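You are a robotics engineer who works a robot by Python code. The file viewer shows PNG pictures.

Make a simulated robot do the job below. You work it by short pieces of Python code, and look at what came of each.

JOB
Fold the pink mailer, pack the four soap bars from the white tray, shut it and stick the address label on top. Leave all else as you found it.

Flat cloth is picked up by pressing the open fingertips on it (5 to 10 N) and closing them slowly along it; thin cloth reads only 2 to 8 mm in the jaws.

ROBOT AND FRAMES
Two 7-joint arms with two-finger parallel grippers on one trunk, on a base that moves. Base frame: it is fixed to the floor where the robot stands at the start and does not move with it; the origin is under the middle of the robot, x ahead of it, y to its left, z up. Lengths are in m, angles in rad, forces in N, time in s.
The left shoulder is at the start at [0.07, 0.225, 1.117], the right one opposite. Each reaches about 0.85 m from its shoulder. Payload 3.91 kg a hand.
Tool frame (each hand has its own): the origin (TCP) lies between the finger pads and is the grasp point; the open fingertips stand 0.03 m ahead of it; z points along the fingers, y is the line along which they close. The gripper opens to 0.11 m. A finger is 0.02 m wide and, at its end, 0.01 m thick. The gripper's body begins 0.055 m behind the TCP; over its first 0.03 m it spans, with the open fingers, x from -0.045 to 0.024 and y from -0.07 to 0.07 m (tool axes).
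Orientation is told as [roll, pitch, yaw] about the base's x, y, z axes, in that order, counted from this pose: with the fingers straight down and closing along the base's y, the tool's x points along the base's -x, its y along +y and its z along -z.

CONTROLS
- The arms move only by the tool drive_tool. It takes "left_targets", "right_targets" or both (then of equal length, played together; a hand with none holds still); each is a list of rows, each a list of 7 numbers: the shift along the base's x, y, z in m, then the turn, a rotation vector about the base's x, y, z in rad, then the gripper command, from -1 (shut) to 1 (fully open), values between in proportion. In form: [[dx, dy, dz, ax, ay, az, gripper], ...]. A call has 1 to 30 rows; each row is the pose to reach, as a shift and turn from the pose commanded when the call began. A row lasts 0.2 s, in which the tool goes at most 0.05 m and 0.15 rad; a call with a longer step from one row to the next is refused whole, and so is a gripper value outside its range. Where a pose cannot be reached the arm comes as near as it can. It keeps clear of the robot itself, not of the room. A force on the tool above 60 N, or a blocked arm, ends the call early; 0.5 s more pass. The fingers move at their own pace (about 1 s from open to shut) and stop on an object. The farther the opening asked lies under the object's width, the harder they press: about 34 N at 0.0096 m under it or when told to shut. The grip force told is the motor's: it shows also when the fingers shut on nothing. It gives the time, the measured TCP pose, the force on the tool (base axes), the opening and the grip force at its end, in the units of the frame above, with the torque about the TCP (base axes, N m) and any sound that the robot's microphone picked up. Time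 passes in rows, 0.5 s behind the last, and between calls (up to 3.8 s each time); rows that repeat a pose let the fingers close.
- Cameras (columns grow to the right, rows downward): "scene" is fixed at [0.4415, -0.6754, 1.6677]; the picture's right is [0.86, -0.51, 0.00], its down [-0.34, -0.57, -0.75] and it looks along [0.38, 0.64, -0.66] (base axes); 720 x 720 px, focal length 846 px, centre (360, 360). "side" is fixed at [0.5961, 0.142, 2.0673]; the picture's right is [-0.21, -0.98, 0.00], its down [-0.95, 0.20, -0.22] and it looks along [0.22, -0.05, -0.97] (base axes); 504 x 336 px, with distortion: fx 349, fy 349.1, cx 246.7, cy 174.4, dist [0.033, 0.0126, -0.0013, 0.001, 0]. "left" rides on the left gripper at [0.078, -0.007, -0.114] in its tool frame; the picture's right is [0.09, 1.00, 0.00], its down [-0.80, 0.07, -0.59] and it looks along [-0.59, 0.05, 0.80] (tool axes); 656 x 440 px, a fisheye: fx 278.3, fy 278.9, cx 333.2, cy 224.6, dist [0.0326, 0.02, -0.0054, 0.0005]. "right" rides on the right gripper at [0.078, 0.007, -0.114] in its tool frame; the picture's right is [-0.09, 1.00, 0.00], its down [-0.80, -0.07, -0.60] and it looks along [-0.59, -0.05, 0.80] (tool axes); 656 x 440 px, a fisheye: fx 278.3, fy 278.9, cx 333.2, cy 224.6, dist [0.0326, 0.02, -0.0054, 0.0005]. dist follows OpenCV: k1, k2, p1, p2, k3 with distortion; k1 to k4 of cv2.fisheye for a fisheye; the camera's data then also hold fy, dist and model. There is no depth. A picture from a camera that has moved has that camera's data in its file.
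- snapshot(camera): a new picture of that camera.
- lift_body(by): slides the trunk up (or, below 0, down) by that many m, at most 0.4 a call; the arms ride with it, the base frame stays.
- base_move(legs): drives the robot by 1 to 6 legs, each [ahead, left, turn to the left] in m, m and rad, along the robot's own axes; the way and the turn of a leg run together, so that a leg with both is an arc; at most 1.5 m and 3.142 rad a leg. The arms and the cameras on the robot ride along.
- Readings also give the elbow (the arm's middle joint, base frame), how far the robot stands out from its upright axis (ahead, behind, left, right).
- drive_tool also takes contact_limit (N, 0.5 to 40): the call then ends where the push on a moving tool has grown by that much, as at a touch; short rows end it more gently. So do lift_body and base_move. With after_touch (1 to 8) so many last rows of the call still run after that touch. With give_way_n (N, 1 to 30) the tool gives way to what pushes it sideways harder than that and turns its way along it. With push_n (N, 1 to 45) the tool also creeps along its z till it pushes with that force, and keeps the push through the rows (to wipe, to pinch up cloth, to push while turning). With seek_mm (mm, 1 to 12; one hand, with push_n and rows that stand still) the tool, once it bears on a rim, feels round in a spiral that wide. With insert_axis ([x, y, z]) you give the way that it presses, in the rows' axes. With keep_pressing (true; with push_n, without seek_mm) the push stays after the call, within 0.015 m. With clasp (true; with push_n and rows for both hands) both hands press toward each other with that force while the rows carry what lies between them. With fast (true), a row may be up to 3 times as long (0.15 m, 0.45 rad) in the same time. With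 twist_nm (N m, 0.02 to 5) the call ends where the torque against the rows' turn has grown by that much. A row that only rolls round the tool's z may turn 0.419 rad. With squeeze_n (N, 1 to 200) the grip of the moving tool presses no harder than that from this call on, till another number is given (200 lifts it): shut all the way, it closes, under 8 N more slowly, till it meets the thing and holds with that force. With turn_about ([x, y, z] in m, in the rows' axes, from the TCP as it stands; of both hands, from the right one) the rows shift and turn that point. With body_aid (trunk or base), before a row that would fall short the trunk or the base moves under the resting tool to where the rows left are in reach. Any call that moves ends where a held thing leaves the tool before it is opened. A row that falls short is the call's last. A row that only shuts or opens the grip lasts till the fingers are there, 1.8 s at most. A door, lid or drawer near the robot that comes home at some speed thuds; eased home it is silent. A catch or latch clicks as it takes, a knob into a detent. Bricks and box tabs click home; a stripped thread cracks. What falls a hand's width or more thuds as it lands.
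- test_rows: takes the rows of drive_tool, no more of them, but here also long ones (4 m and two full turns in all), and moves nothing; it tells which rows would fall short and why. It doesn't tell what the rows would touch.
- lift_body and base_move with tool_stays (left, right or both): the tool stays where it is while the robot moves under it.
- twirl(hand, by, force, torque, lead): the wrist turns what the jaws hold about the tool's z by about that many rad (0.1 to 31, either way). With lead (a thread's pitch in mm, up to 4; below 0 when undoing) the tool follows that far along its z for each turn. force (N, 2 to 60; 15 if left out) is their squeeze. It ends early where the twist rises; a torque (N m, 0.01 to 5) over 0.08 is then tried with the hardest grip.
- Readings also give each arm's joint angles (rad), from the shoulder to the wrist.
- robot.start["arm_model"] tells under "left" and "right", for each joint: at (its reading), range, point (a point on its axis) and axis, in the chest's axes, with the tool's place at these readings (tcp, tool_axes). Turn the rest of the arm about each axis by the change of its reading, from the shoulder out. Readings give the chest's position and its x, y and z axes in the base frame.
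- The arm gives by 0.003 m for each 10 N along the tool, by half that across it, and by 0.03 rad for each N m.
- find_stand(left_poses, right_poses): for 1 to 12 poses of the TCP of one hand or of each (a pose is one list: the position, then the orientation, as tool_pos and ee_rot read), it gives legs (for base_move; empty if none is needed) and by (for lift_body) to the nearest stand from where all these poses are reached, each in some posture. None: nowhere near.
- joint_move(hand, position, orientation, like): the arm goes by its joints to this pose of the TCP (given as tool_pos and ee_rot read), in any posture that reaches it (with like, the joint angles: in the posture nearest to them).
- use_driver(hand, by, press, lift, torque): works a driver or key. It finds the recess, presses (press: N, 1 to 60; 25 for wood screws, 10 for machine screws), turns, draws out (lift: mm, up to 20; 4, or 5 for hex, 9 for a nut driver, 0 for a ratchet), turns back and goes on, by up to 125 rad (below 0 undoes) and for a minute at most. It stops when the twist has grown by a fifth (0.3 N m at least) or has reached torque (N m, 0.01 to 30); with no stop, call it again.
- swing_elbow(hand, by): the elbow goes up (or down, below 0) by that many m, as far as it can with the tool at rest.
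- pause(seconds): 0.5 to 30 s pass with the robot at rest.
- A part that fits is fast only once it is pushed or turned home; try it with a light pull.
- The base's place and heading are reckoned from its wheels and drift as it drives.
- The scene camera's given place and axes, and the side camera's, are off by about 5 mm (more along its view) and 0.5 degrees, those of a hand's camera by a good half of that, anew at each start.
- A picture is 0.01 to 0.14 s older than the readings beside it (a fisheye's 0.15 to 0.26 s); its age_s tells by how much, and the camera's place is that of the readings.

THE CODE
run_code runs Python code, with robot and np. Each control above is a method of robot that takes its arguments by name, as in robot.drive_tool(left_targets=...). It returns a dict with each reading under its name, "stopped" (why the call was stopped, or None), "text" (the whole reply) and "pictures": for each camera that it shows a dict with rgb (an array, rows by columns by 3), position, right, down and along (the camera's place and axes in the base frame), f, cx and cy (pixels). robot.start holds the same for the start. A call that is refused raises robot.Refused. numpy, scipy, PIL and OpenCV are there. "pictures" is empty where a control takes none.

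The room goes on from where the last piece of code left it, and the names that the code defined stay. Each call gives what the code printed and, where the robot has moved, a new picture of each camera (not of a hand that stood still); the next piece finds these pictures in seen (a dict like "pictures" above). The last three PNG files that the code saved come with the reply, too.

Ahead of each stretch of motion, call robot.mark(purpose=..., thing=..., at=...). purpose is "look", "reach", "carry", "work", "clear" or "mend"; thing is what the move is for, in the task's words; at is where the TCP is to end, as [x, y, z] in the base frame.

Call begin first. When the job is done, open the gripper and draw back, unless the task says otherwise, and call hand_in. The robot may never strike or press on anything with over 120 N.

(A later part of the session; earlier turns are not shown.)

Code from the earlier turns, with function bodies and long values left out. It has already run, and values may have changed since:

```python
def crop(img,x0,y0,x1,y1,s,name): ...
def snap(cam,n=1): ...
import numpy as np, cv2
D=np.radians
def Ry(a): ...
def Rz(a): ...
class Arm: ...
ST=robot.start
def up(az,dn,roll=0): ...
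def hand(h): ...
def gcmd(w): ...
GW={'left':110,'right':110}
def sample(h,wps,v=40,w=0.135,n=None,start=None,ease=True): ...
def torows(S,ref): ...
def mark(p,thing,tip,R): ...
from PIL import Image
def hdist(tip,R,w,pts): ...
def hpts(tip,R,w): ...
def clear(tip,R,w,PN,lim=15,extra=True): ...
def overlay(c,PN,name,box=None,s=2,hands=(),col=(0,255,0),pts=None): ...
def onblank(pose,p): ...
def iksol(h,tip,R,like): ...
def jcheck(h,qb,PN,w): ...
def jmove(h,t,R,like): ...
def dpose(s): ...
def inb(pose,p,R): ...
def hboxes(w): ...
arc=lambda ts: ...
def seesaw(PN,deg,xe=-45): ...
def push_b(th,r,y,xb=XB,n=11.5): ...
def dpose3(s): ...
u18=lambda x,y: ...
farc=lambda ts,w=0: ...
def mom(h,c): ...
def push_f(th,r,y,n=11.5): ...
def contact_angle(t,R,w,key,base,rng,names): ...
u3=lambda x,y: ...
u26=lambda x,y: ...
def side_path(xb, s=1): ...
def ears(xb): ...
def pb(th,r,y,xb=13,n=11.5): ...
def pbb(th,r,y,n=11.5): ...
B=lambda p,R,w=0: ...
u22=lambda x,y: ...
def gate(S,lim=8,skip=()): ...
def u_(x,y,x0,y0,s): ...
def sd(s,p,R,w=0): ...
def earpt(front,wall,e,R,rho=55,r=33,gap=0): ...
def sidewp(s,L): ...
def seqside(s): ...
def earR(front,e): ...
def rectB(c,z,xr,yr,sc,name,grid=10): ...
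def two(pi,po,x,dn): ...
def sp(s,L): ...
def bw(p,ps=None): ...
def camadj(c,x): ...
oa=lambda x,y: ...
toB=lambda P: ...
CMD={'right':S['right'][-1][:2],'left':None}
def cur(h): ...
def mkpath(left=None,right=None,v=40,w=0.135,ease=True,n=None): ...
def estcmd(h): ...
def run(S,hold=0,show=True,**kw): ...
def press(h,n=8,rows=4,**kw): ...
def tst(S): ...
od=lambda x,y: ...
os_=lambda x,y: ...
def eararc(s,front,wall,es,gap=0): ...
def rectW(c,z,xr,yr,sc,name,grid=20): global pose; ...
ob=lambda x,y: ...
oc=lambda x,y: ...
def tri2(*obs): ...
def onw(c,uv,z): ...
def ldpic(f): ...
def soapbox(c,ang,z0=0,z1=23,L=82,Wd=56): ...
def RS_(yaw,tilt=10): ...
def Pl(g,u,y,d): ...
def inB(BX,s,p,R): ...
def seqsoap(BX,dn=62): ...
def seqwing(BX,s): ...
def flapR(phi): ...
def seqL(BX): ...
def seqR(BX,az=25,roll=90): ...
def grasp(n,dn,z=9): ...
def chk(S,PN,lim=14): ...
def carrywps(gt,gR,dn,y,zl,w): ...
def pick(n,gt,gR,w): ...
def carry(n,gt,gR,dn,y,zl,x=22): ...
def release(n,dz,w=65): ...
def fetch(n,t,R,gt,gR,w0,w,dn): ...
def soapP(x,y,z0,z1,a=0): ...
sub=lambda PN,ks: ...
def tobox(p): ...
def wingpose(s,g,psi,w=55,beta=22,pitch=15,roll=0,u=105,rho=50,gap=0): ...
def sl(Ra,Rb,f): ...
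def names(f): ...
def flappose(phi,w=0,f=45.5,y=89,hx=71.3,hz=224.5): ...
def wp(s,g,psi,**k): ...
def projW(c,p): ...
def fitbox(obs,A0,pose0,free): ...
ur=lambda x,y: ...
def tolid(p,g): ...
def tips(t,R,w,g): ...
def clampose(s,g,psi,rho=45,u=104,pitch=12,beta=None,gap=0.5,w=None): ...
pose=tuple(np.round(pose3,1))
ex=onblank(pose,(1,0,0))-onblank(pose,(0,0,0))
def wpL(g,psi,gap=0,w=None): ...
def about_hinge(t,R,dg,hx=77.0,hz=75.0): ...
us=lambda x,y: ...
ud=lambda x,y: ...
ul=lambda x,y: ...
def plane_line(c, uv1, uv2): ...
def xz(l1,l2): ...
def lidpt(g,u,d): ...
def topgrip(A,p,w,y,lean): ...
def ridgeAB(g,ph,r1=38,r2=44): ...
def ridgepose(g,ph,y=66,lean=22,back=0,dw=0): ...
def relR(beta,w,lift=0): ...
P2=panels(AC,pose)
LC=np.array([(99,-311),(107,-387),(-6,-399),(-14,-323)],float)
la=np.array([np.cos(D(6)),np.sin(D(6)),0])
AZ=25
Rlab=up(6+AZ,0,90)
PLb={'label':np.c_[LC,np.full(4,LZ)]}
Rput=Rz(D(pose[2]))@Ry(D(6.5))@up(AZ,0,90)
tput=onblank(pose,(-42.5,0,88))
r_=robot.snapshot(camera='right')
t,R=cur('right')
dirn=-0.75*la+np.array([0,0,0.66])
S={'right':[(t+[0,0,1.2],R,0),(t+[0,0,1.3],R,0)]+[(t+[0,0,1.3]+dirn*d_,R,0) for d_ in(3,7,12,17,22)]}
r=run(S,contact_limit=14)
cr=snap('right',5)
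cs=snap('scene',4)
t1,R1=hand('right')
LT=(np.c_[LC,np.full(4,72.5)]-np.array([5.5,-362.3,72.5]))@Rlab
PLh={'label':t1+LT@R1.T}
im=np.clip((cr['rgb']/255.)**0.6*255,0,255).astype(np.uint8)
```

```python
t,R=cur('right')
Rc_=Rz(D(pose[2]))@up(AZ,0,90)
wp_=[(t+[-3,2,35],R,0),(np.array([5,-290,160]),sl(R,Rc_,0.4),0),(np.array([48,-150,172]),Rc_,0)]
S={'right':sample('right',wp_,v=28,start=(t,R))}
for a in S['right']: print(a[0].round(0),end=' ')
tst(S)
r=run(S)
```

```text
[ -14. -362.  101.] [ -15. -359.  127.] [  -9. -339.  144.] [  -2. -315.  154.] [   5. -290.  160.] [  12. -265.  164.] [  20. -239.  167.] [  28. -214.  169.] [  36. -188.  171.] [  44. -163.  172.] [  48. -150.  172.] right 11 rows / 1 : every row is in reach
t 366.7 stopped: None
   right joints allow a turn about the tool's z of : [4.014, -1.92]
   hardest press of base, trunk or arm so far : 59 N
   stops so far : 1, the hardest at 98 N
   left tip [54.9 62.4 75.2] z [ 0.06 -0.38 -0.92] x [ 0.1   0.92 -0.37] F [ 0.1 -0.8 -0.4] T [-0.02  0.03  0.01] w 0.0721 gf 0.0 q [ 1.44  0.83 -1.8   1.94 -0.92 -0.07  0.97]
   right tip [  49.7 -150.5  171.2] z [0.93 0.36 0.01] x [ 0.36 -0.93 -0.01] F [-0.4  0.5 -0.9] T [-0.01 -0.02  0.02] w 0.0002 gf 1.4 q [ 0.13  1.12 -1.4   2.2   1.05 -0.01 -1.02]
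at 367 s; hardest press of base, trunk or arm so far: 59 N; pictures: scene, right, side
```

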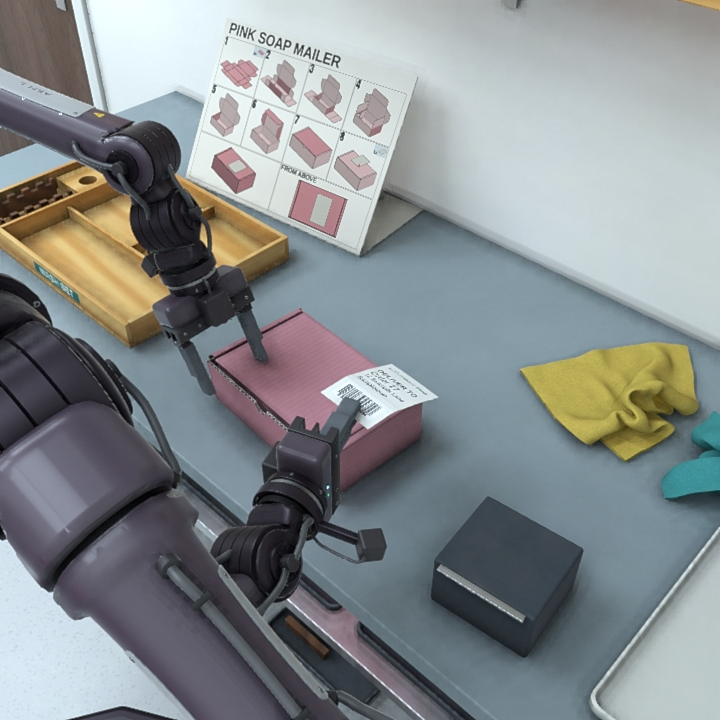

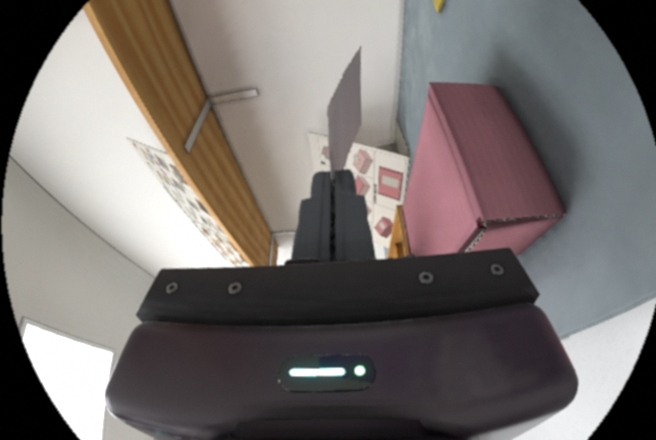

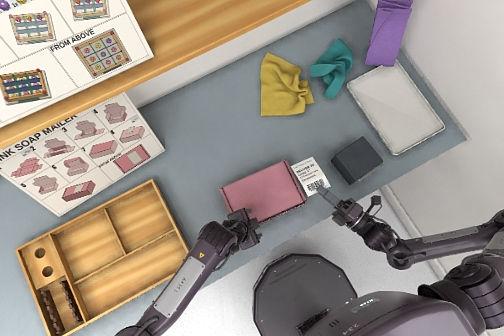

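```python
cr=snap('right',5);cs=snap('scene',6);cd=snap('side',8)
t1,R1=hand('right');PLh={'label':t1+LT@R1.T}
overlay(cr,PLh,'a.png',(290,20,400,240),5)
overlay(cs,dict(PLh,**sub(P2,['lid','front','tR','tL'])),'b.png',(195,295,455,505),4.4,hands=('right',))
overlay(cd,dict(PLh,**sub(P2,['lid','front','tR','tL'])),'c.png',(210,145,345,240),8.5,hands=('right',))
```

```text
at 367 s; hardest press of base, trunk or arm so far: 59 N; pictures: a.png, b.png, c.png
```

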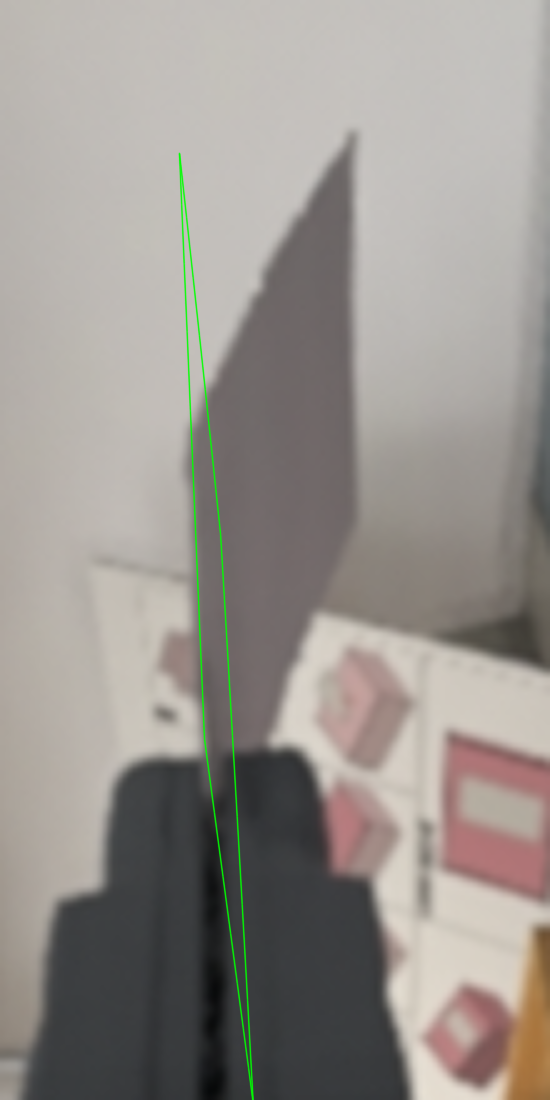

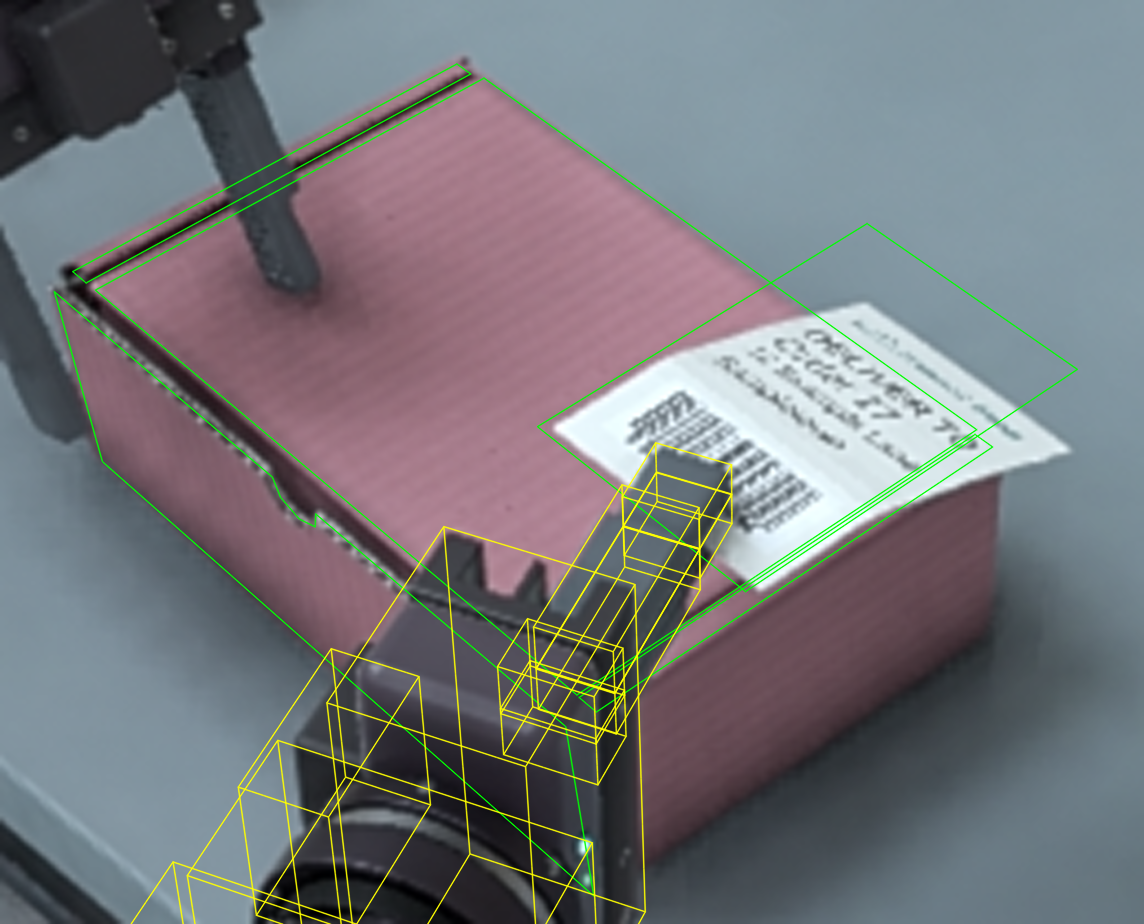

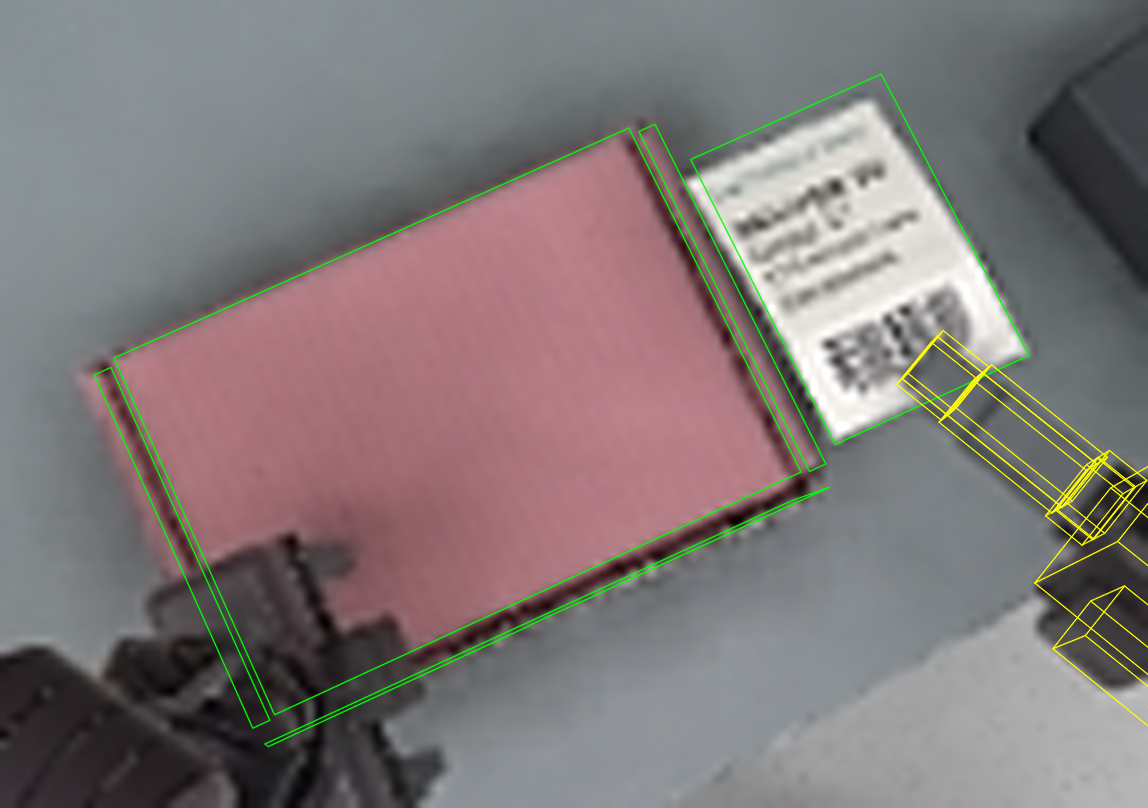

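```python
us=lambda x,y:u_(x,y,195,295,4.4);ur=lambda x,y:u_(x,y,290,20,5);ud=lambda x,y:u_(x,y,210,145,8.5)
Rz_=Rz(D(pose[2]))
for nm,a,b,c in[('farR',(1072,450),(355,130),(872,100)),('farL',(865,302),(358,520),(686,180))]:
    o=tri2((cs,us(*a)),(cr,ur(*b)));o2=tri2((cs,us(*a)),(cd,ud(*c)));print(nm,(Rz_.T@(o[0]-t1)).round(1),o[1],(Rz_.T@(o2[0]-t1)).round(1))
for nm,a,c in[('nearR',(758,590),(1026,352)),('nearL',(555,427),(836,440))]:
    o2=tri2((cs,us(*a)),(cd,ud(*c)));print(nm,(Rz_.T@(o2[0]-t1)).round(1))
print((Rz_.T@(LT@R1.T).T).T.round(1))
off=cur('right')[0]-t1;print('off',off)
def putR(x,y,z,pitch,w=0): return (onblank(pose,(x,y,0))*[1,1,0]+[0,0,z],Rz_@Ry(D(pitch))@up(AZ,0,90),w)
X0,Y0=-39.5,1.0
wp_=[putR(X0-4,-62,152,0),putR(X0+2,-8,124,0),putR(X0+2.5,Y0,110,0)]
SR=sample('right',wp_,v=26,start=cur('right'))+[putR(X0+2.5,Y0,103,0),putR(X0+2.3,Y0,99,0.5),putR(X0+1.5,Y0,96,3),putR(X0+0.6,Y0,93.5,5.5),putR(X0,Y0,91.8,8)]
for a in SR: print(tobox(a[0]).round(0),clear(*a,P2,14))
tst({'right':SR})
lp=hpts(*hand('left'),72);print('to left hand',min(np.min(hdist(*a,lp)) for a in SR))
```

```text
farR [ 96.1 -37.5 -25.3] [0.1, 0.1] [ 96.5 -36.1 -26.8]
farL [ 96.2  38.9 -24.5] [0.2, 0.2] [ 97.   40.1 -25.8]
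nearR [-12.9 -35.9  -1.5]
nearL [-12.9  39.1  -0.7]
[[ 98.3  41.3   0.5]
 [ 98.4 -35.1  -0.1]
 [-15.2 -35.3  -0.3]
 [-15.3  41.1   0.3]]
off [-1.7108  0.5132  0.7939]
[ -59. -134.  171.] {}
[ -54. -112.  166.] {}
[-48. -89. 161.] {}
[-44. -67. 154.] {}
[-41. -45. 146.] {}
[-39. -23. 135.] {}
[-37.  -5. 120.] {}
[-37.   1. 110.] {}
[-37.   1. 103.] {'front:fing': 13}
[-37.   1.  99.] {'front:fing': 10, 'lid:fing': 10, 'flap:fing': 10}
[-38.   1.  96.] {'front:fing': 9, 'lid:fing': 8, 'flap:fing': 9}
[-39.   1.  94.] {'front:fing': 8, 'lid:fing': 6, 'flap:fing': 8}
[-40.   1.  92.] {'front:fing': 8, 'lid:fing': 5, 'flap:fing': 7}
right 13 rows / 1 : every row is in reach
to left hand 48.12334931638539
at 367 s; hardest press of base, trunk or arm so far: 59 N; pictures: scene, side
```

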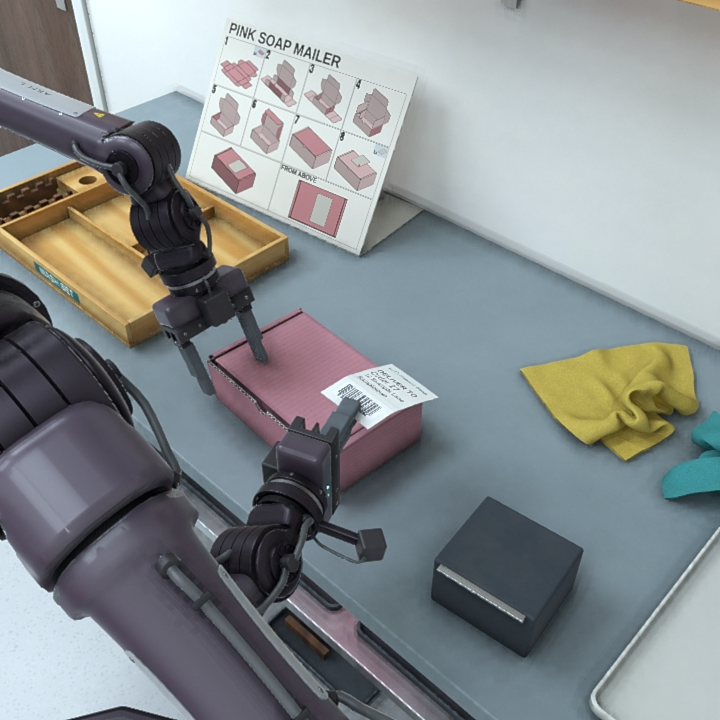

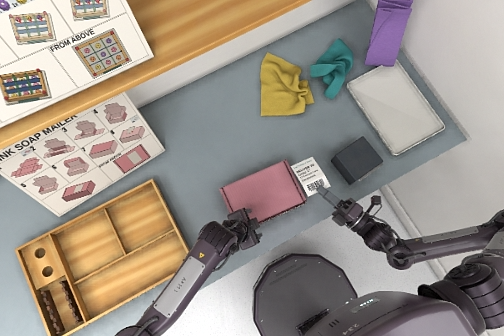

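```python
X0,Y0=-41.3,0.3
wp_=[putR(X0-2,-62,153,0),putR(X0+3,-8,128,0),putR(X0+3.3,Y0,114,0)]
SR=sample('right',wp_,v=26,start=cur('right'))+[putR(X0+3.3,Y0,107,0),putR(X0+3.3,Y0,102,0),putR(X0+2.2,Y0,98,2.5),putR(X0+1.0,Y0,94.5,5.5),putR(X0,Y0,92,8)]
mark('carry','address label',*SR[-1][:2])
r=run({'right':SR})
```

```text
t 370.3 stopped: None
   right joints allow a turn about the tool's z of : [4.712, -2.094]
   hardest press of base, trunk or arm so far : 59 N
   stops so far : 1, the hardest at 98 N
   left tip [54.6 64.5 75.3] z [ 0.06 -0.38 -0.92] x [ 0.1   0.92 -0.37] F [-0.1  0.5  0.6] T [-0.01 -0.01  0.03] w 0.0724 gf 0.0 q [ 1.44  0.83 -1.8   1.94 -0.92 -0.07  0.97]
   right tip [81.4 -6.7 90.9] z [ 0.93  0.36 -0.12] x [ 0.35 -0.93 -0.06] F [-0.1  0.4 -0.8] T [ 0.   -0.02 -0.01] w 0.0002 gf 1.6 q [ 0.17  0.57 -1.39  1.85  0.94 -0.2  -1.15]
at 370 s; hardest press of base, trunk or arm so far: 59 N; pictures: scene, right, side
```

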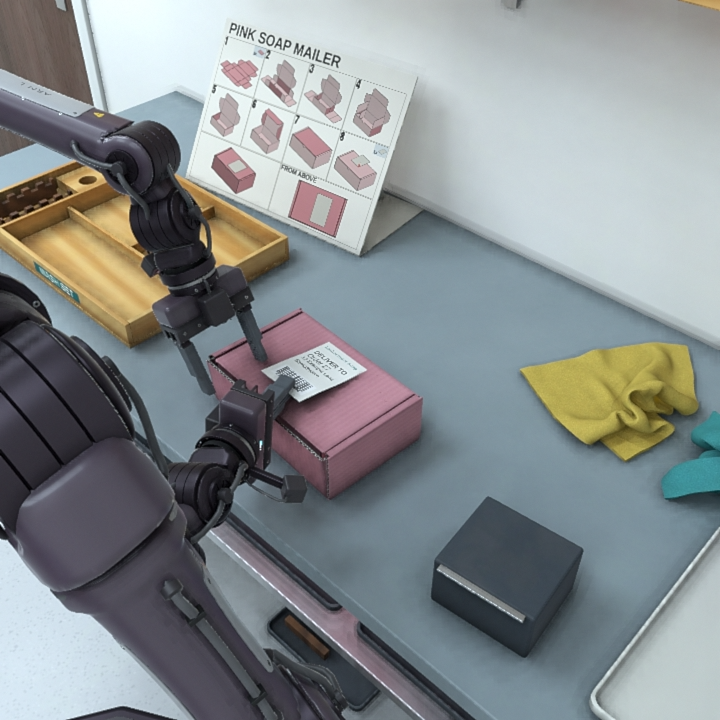

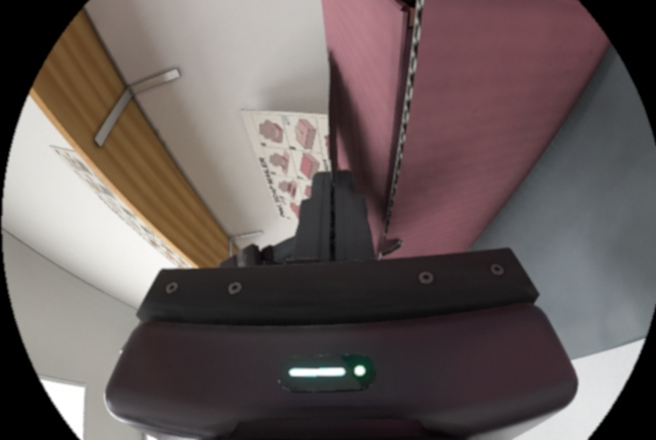

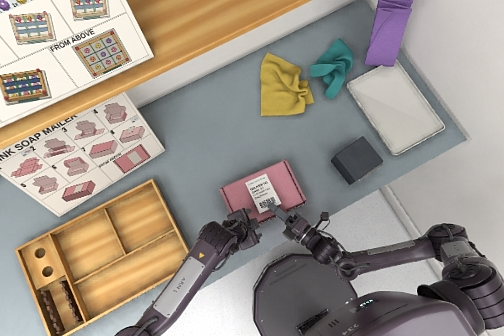

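```python
cs=snap('scene',6);cl=snap('left',4);cd=snap('side',8)
tgt={'lab':np.array([onblank(pose,(x,y,0))*[1,1,0]+[0,0,76.5] for x,y in((59.5,39.5),(59.5,-36.5),(-55,-36.5),(-55,39.5))])}
overlay(cs,dict(tgt,**sub(P2,['lid'])),'a.png',(195,295,435,480),4.8)
overlay(cd,dict(tgt,**sub(P2,['lid'])),'b.png',(210,145,325,240),9)
Rv=Rz_@np.c_[[0,1,0],[1,0,0],[0,0,-1]].astype(float)
def prL(x,z,y=1.5,w=0): return (onblank(pose,(x,y,0))*[1,1,0]+[0,0,z],Rv,w)
tl,Rl=cur('left');print(tobox(tl),tl-hand('left')[0])
wp_=[(tl+[0,3,22],Rl,64),(onblank(pose,(-25,58,0))*[1,1,0]+[0,0,116],sl(Rl,Rv,0.4),36),prL(30,108,14,4),prL(41,90)]
SL=sample('left',wp_,v=22,start=(tl,Rl))
rp_=hpts(*hand('right'),1)
for a in SL: print(tobox(a[0]).round(0),round(a[2]),clear(*a,P2,14),np.min(hdist(*a,rp_)).round(0))
tst({'left':SL+[prL(41,74)]})
```

```text
[-71.193   66.      74.2618] [ 0.0804 -2.8057 -0.9926]
[-71.  68.  84.] 69 {'lid:fing': 9} 50.0
[-68.  68. 102.] 58 {} 51.0
[-51.  65. 111.] 49 {} 51.0
[-33.  61. 115.] 40 {} 46.0
[-15.  53. 116.] 31 {} 38.0
[ -0.  42. 115.] 23 {} 34.0
[ 14.  30. 113.] 15 {} 42.0
[ 27.  17. 109.] 6 {} 51.0
[37.  6. 98.] 1 {} 60.0
[41.  1. 90.] 0 {} 62.0
left 11 rows / 1 : every row is in reach
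at 370 s; hardest press of base, trunk or arm so far: 59 N; pictures: scene, side, a.png, b.png
```

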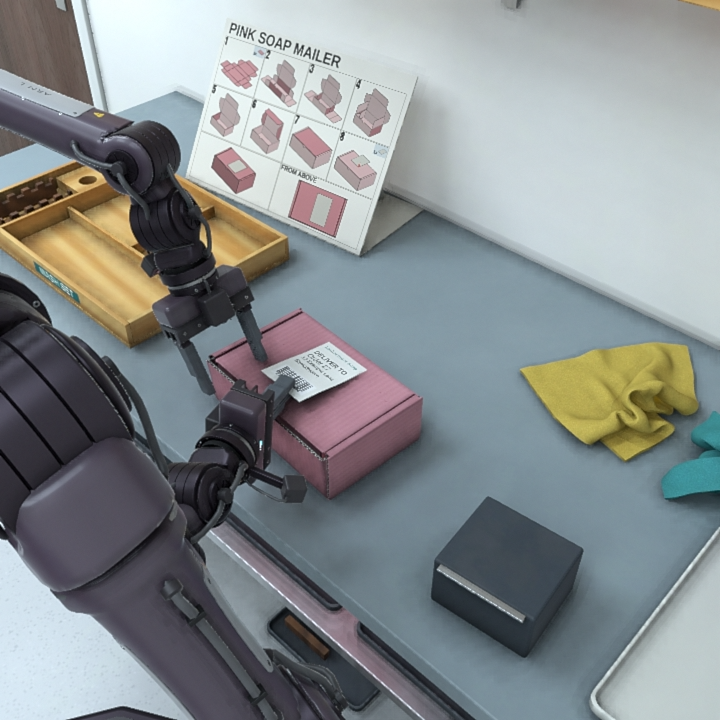

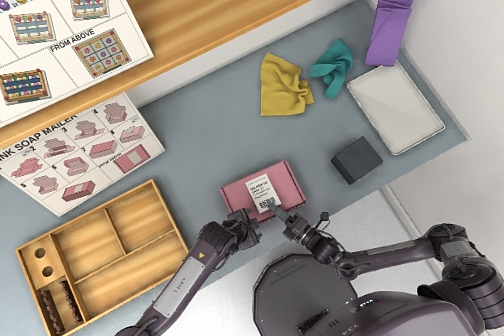

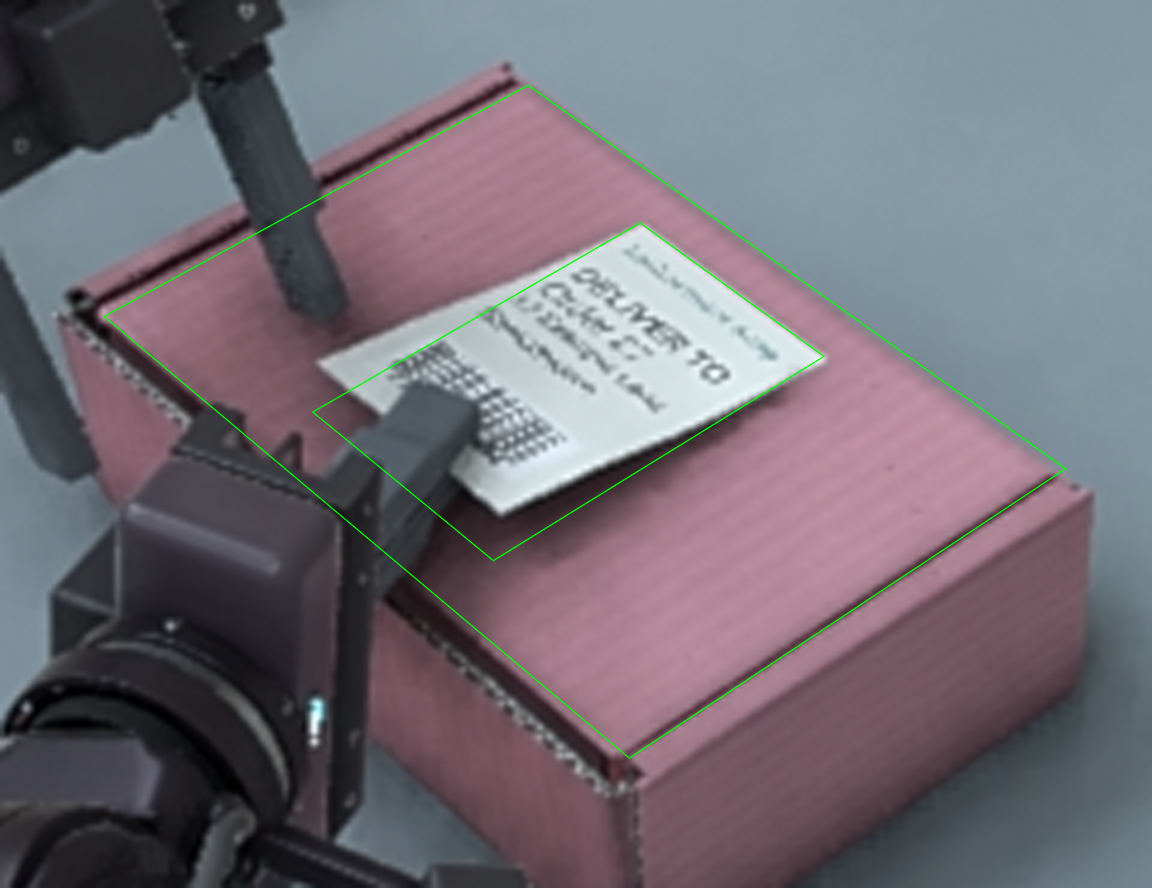

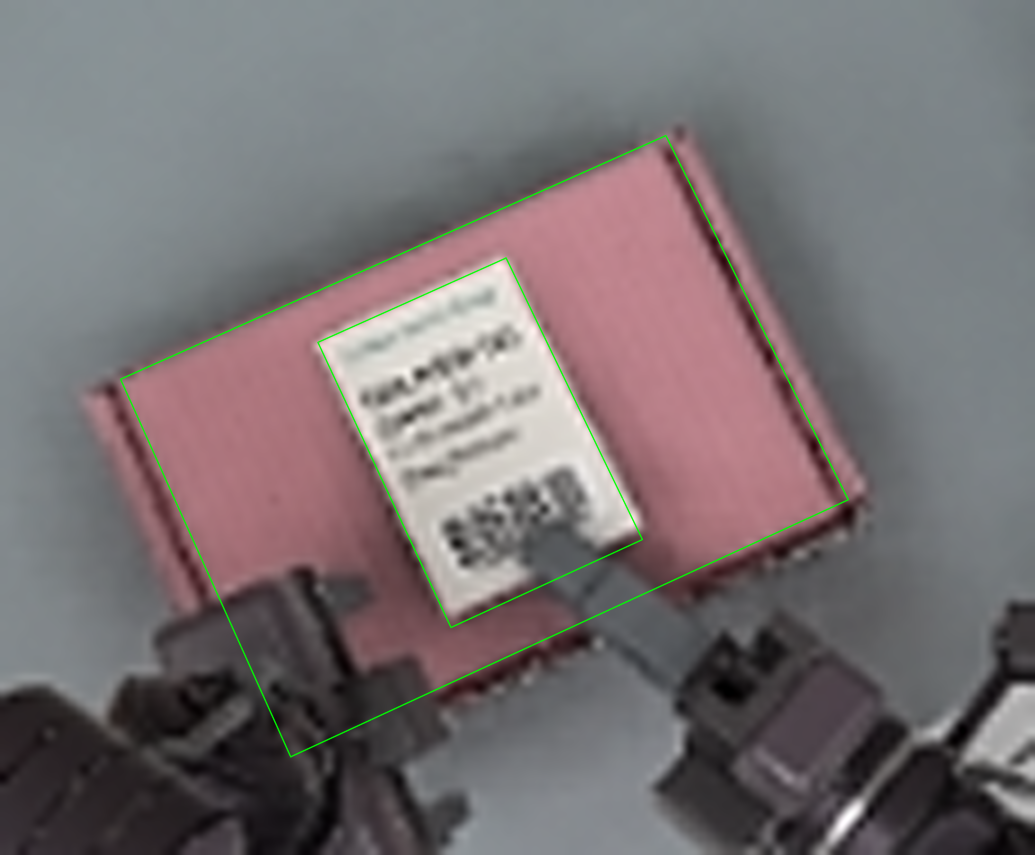

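```python
SL2=SL+[prL(41,82),prL(41,78.5)]
mark('work','address label',*prL(41,76)[:2])
r=run({'left':SL2})
assert not r['stopped']
t,R=cur('left')
r=run({'left':[(t,R,0)]*7},push_n=12)
```

```text
t 373.2 stopped: None
   left joints allow a turn about the tool's z of : [4.363, -2.094]
   hardest press of base, trunk or arm so far : 59 N
   stops so far : 1, the hardest at 98 N
   left tip [164.   -9.2  77.7] z [ 0. -0. -1.] x [ 0.07  1.   -0.  ] F [-0.2 -0.2 -0.4] T [-0.03 -0.   -0.02] w 0.0 gf 12.6 q [ 1.61  0.06 -1.96  1.14 -1.22  0.19  1.05]
   right tip [79.7 -7.7 90.3] z [ 0.93  0.36 -0.12] x [ 0.35 -0.93 -0.06] F [0.5 0.3 0.3] T [0.01 0.01 0.02] w 0.0002 gf 1.7 q [ 0.18  0.57 -1.4   1.84  0.95 -0.2  -1.14]
t 374.7 stopped: None
   left_mean force : [-2.17, 0.61, 10.11]
   right_mean force : [2.14, 0.41, -0.93]
   left joints allow a turn about the tool's z of : [4.363, -2.094]
   hardest press of base, trunk or arm so far : 59 N
   stops so far : 1, the hardest at 98 N
   left tip [163.3 -11.   75.4] z [ 0. -0. -1.] x [ 0.07  1.   -0.  ] F [-1.4  1.5 12.3] T [0.11 0.06 0.04] w 0.0 gf 12.5 q [ 1.6   0.05 -1.97  1.12 -1.22  0.19  1.04]
   right tip [80.1 -7.6 90.3] z [ 0.93  0.36 -0.12] x [ 0.35 -0.93 -0.06] F [ 1.7  0.3 -1.6] T [-0.02  0.02 -0.04] w 0.0003 gf 1.9 q [ 0.18  0.57 -1.4   1.84  0.95 -0.2  -1.14]
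at 375 s; hardest press of base, trunk or arm so far: 59 N; pictures: scene, left, side
```

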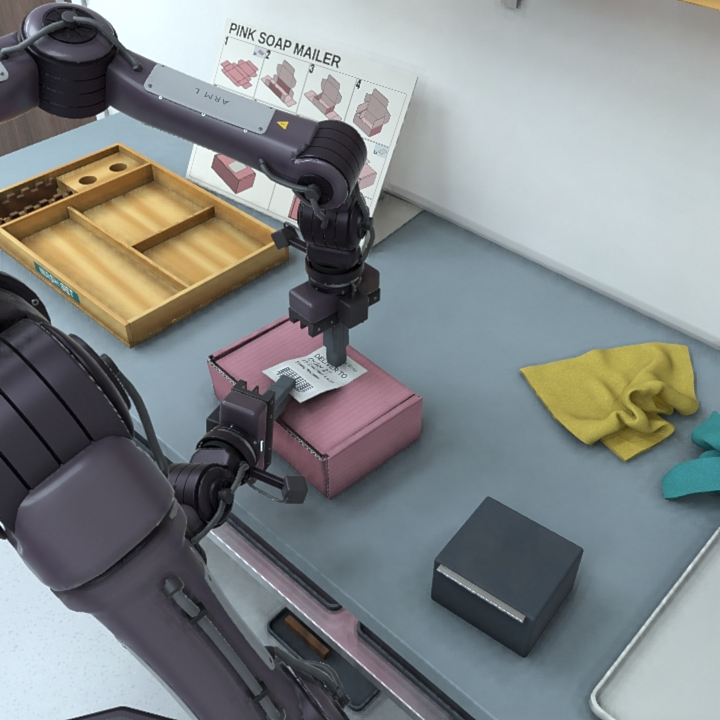

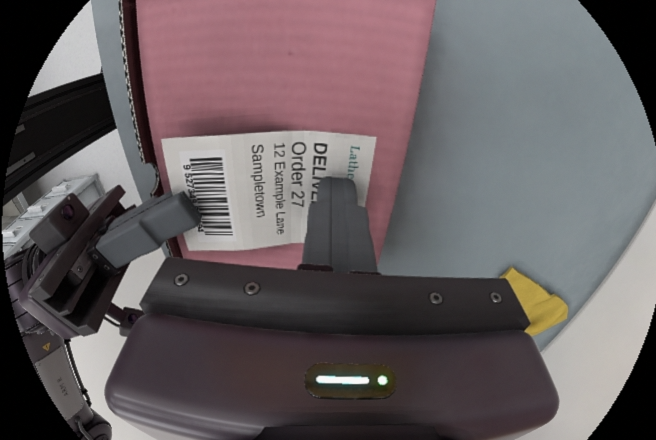

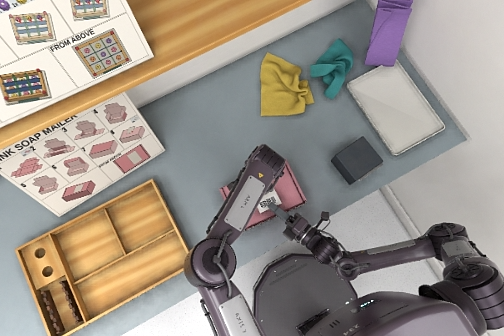

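```python
cs0=snap('scene',5)
tl,Rl=cur('left');print(tobox(tl),tobox(hand('left')[0]))
tr,Rr=cur('right')
SL=[(tl+[0,0,5],Rv,0),prL(36,92),prL(20,99),prL(6,97),prL(3,94),prL(3,94),prL(3,94)]
SR=[(tr-d_*ex+[0,0,e_],Rr,0) for d_,e_ in((0,0),(0,0),(0.7,0.5),(1.5,1),(2,1.5),(2,1.5),(2,1.5))]
mark('work','address label',*prL(3,75)[:2])
r=run({'left':SL,'right':SR})
cs=snap('scene',5)
a_=cv2.resize(cs0['rgb'][325:420,250:385],None,fx=7,fy=7,interpolation=cv2.INTER_CUBIC);b_=cv2.resize(cs['rgb'][325:420,250:385],None,fx=7,fy=7,interpolation=cv2.INTER_CUBIC)
Image.fromarray(np.vstack([a_,b_])).save('a.png')
```

```text
[42.7108  0.974  72.3168] [42.347   1.2316 75.3502]
t 377.0 stopped: None
   left_mean force : [-0.1, -0.12, 0.17]
   right_mean force : [0.05, 0.04, 0.1]
   left joints allow a turn about the tool's z of : [4.538, -1.92]
   right joints allow a turn about the tool's z of : [4.712, -2.094]
   hardest press of base, trunk or arm so far : 59 N
   stops so far : 1, the hardest at 98 N
   left tip [122.5  -6.   92.7] z [-0.01  0.   -1.  ] x [0.07 1.   0.  ] F [-0.   0.6 -0.7] T [ 0.01 -0.01 -0.02] w 0.0 gf 12.8 q [ 1.68  0.13 -1.97  1.38 -1.22  0.18  1.2 ]
   right tip [79.7 -6.5 93.8] z [ 0.93  0.36 -0.12] x [ 0.35 -0.93 -0.06] F [0.2 0.5 0.4] T [0.01 0.05 0.01] w 0.0002 gf 1.5 q [ 0.18  0.57 -1.4   1.86  0.96 -0.21 -1.15]
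at 377 s; hardest press of base, trunk or arm so far: 59 N; pictures: scene, left, side, a.png
```

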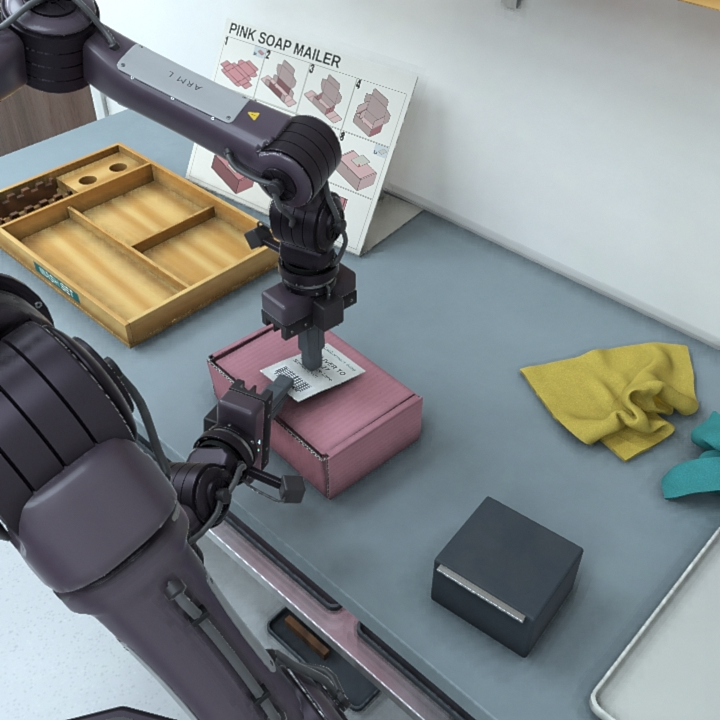

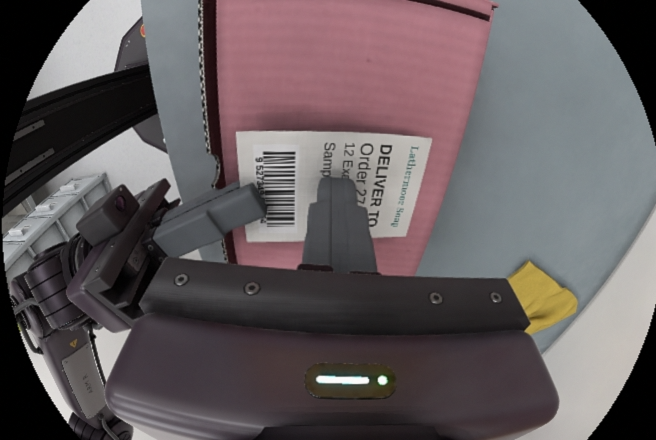

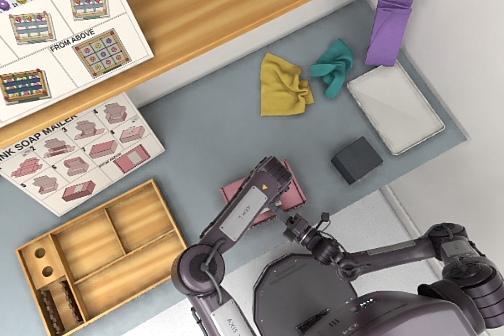

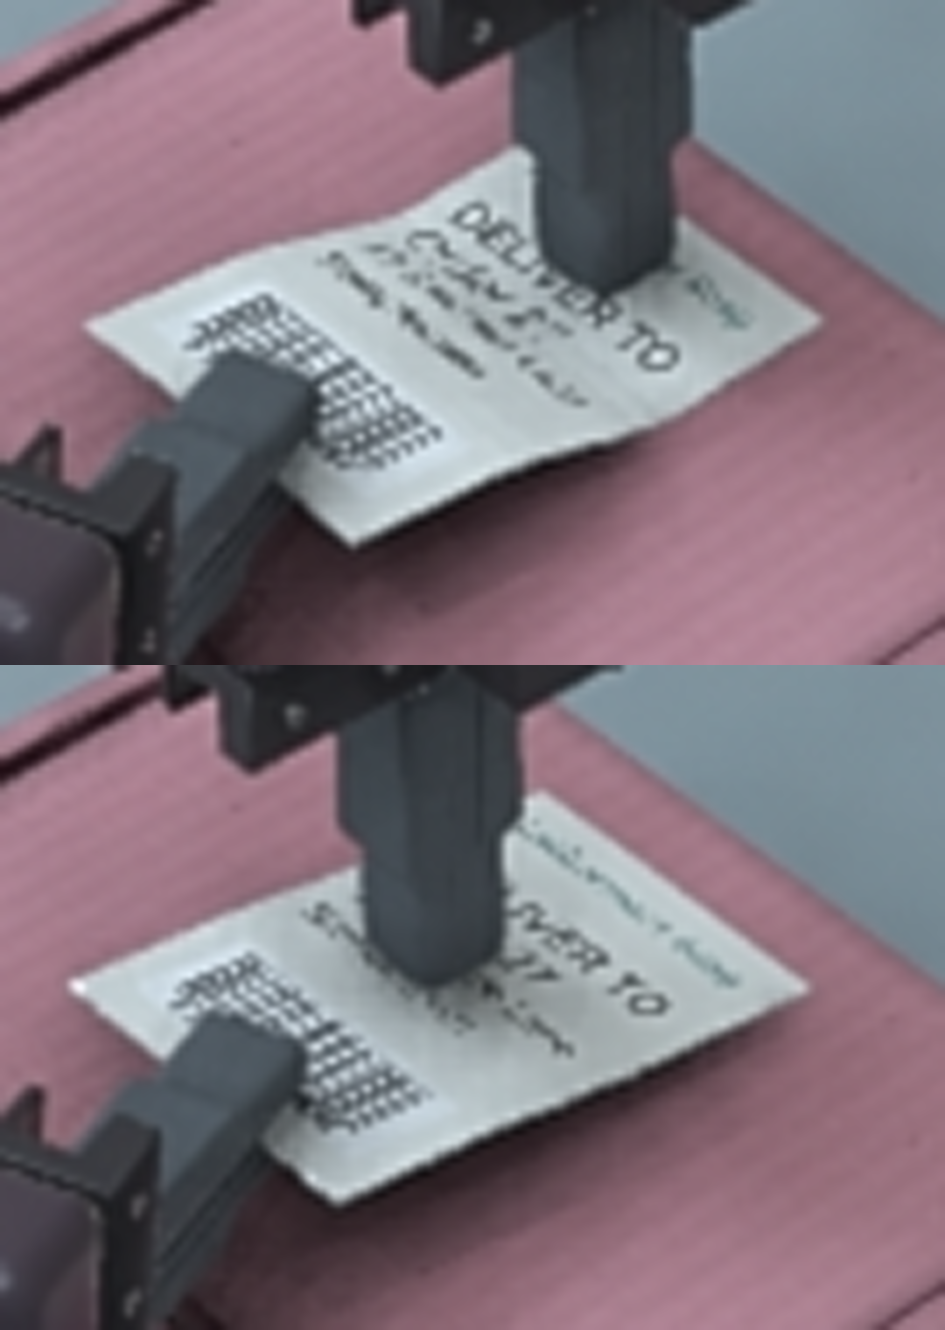

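```python
CMD['left']=(hand('left')[0],Rv)
SL=[prL(12,94),prL(26,91),prL(35,84),prL(36,78.5),prL(36,76.8)]
mark('work','address label',*prL(36,76)[:2])
r=run({'left':SL},show=False)
print(ST['left_ft_force'],hand('left')[0])
t,R=cur('left')
r=run({'left':[(t,R,0)]*5},push_n=2,keep_pressing=True)
tr,Rr=cur('right')
Rend=Rz_@Ry(D(12))@up(35,0,90)
SR=[(tr,Rr,9),(tr-5*ex+[0,0,-0.5],Rr,9),(tr-14*ex+[0,0,-0.5],Rr,9),(tr-26*ex+[0,-4,1],Rr,12)]
GW['right']=12
SR+=sample('right',[(np.array([20,-50,108]),sl(Rr,Rend,.3),30),(np.array([-5,-150,135]),Rend,60)],v=34,start=SR[-1][:2]);GW['right']=0
for a in SR: print(tobox(a[0]).round(0),clear(*a,P2,14))
assert 'every row' in robot.test_rows(right_targets=torows(SR,cur('right')))['text']
mark('clear','address label',*SR[-1][:2])
r=run({'right':SR})
```

```text
[-0.3, -0.8, 0.5] [158.4555  -9.2053  76.351 ]
t 379.6 stopped: None
   left_mean force : [-0.3, -0.4, 1.04]
   left_still pressing with : 2
   right_mean force : [0.19, 0.65, -0.23]
   left joints allow a turn about the tool's z of : [4.538, -2.094]
   hardest press of base, trunk or arm so far : 59 N
   stops so far : 1, the hardest at 98 N
   left tip [157.9 -12.   74.3] z [-0.01  0.   -1.  ] x [0.07 1.   0.  ] F [0.3 0.  1.8] T [-0.05  0.   -0.02] w 0.0 gf 12.0 q [ 1.63  0.04 -2.01  1.16 -1.19  0.22  1.09]
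   right tip [79.  -7.5 92.2] z [ 0.93  0.36 -0.12] x [ 0.35 -0.93 -0.06] F [ 1.1 -0.  -0.6] T [-0.03  0.03  0.03] w 0.0002 gf 2.7 q [ 0.18  0.57 -1.4   1.86  0.96 -0.21 -1.15]
[-43.   0.  94.] {'front:fing': 5, 'lid:fing': 3, 'flap:fing': 4}
[-48.   0.  93.] {'front:fing': 3, 'lid:fing': 2, 'flap:fing': 3}
[-57.   0.  93.] {'front:fing': 2, 'lid:fing': 2, 'flap:fing': 2}
[-69.  -4.  94.] {'front:fing': 3, 'lid:fing': 3, 'flap:fing': 4}
[-79. -16.  98.] {'front:fing': 4, 'lid:fing': 7, 'flap:fing': 6}
[-96. -43. 106.] {}
[-106.  -72.  115.] {}
[-113. -103.  123.] {}
[-116. -134.  131.] {}
[-116. -149.  135.] {}
t 382.5 stopped: None
   left_still pressing with : 2
   right joints allow a turn about the tool's z of : [3.84, -2.094]
   hardest press of base, trunk or arm so far : 59 N
   stops so far : 1, the hardest at 98 N
   left tip [158.2 -11.8  74.3] z [-0.01  0.01 -1.  ] x [0.07 1.   0.01] F [-0.3 -0.2  2.9] T [0.03 0.01 0.02] w 0.0 gf 12.5 q [ 1.63  0.04 -2.01  1.16 -1.19  0.23  1.08]
   right tip [  -3.  -150.5  135.1] z [ 0.84  0.51 -0.17] x [ 0.5  -0.86 -0.13] F [ 0.7  0.4 -0.3] T [-0.    0.03  0.03] w 0.0604 gf 0.0 q [ 0.07  1.31 -1.43  2.27  0.87  0.04 -0.84]
at 383 s; hardest press of base, trunk or arm so far: 59 N; pictures: scene, right, left, side
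```

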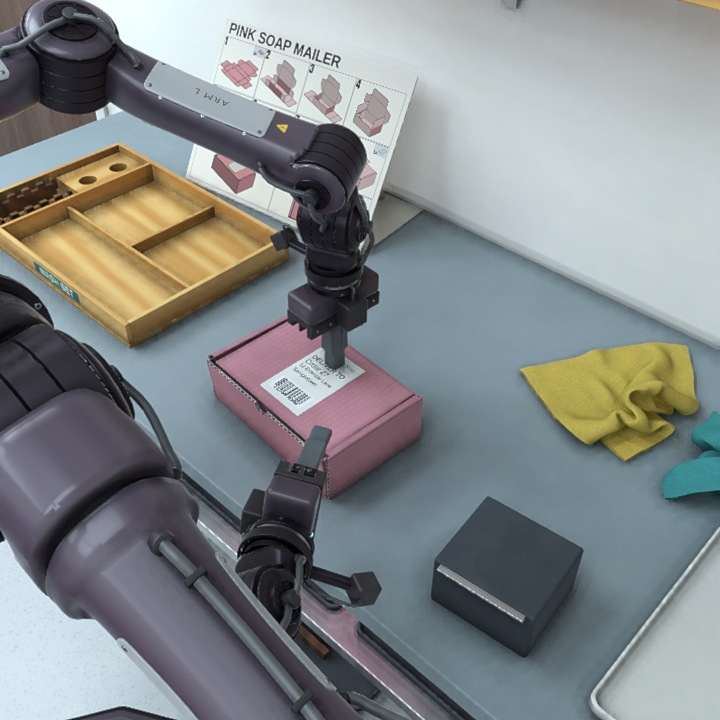

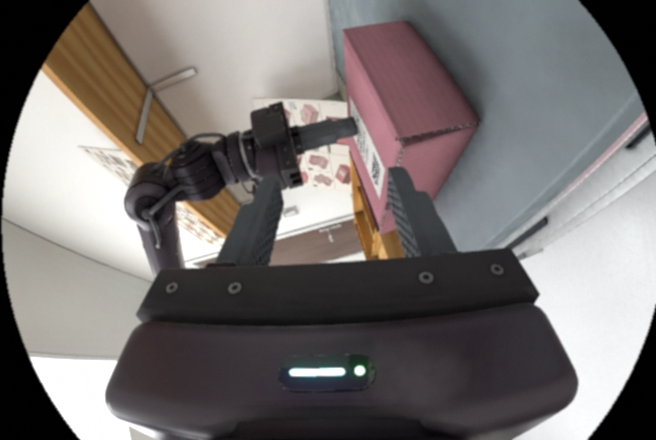

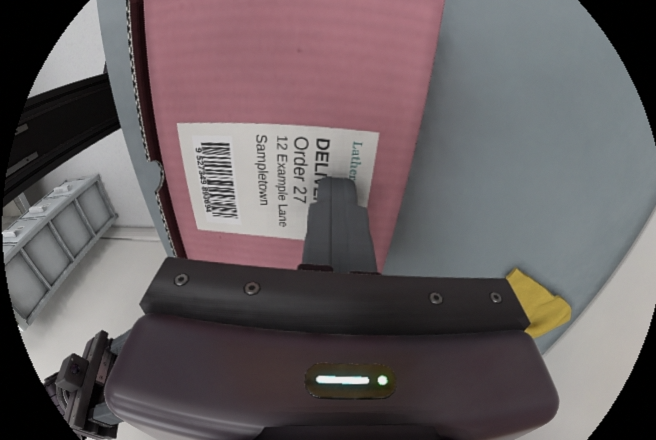

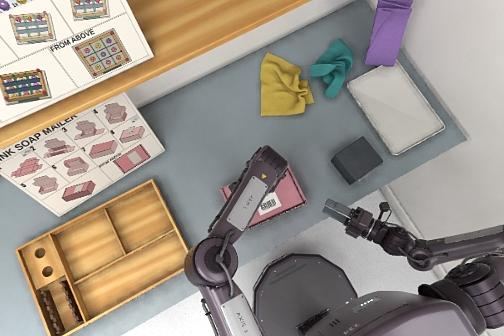

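```python
cs1=snap('scene',8);cl1=snap('left',4);cr=snap('right',4)
overlay(cs1,dict(tgt,**sub(P2,['lid'])),'a.png',(195,310,435,480),4.8)
im=np.clip((cr['rgb']/255.)**0.8*255,0,255).astype(np.uint8);crop(im,320,10,490,250,4.5,'b.png')
```

```text
at 383 s; hardest press of base, trunk or arm so far: 59 N; pictures: a.png, b.png
```

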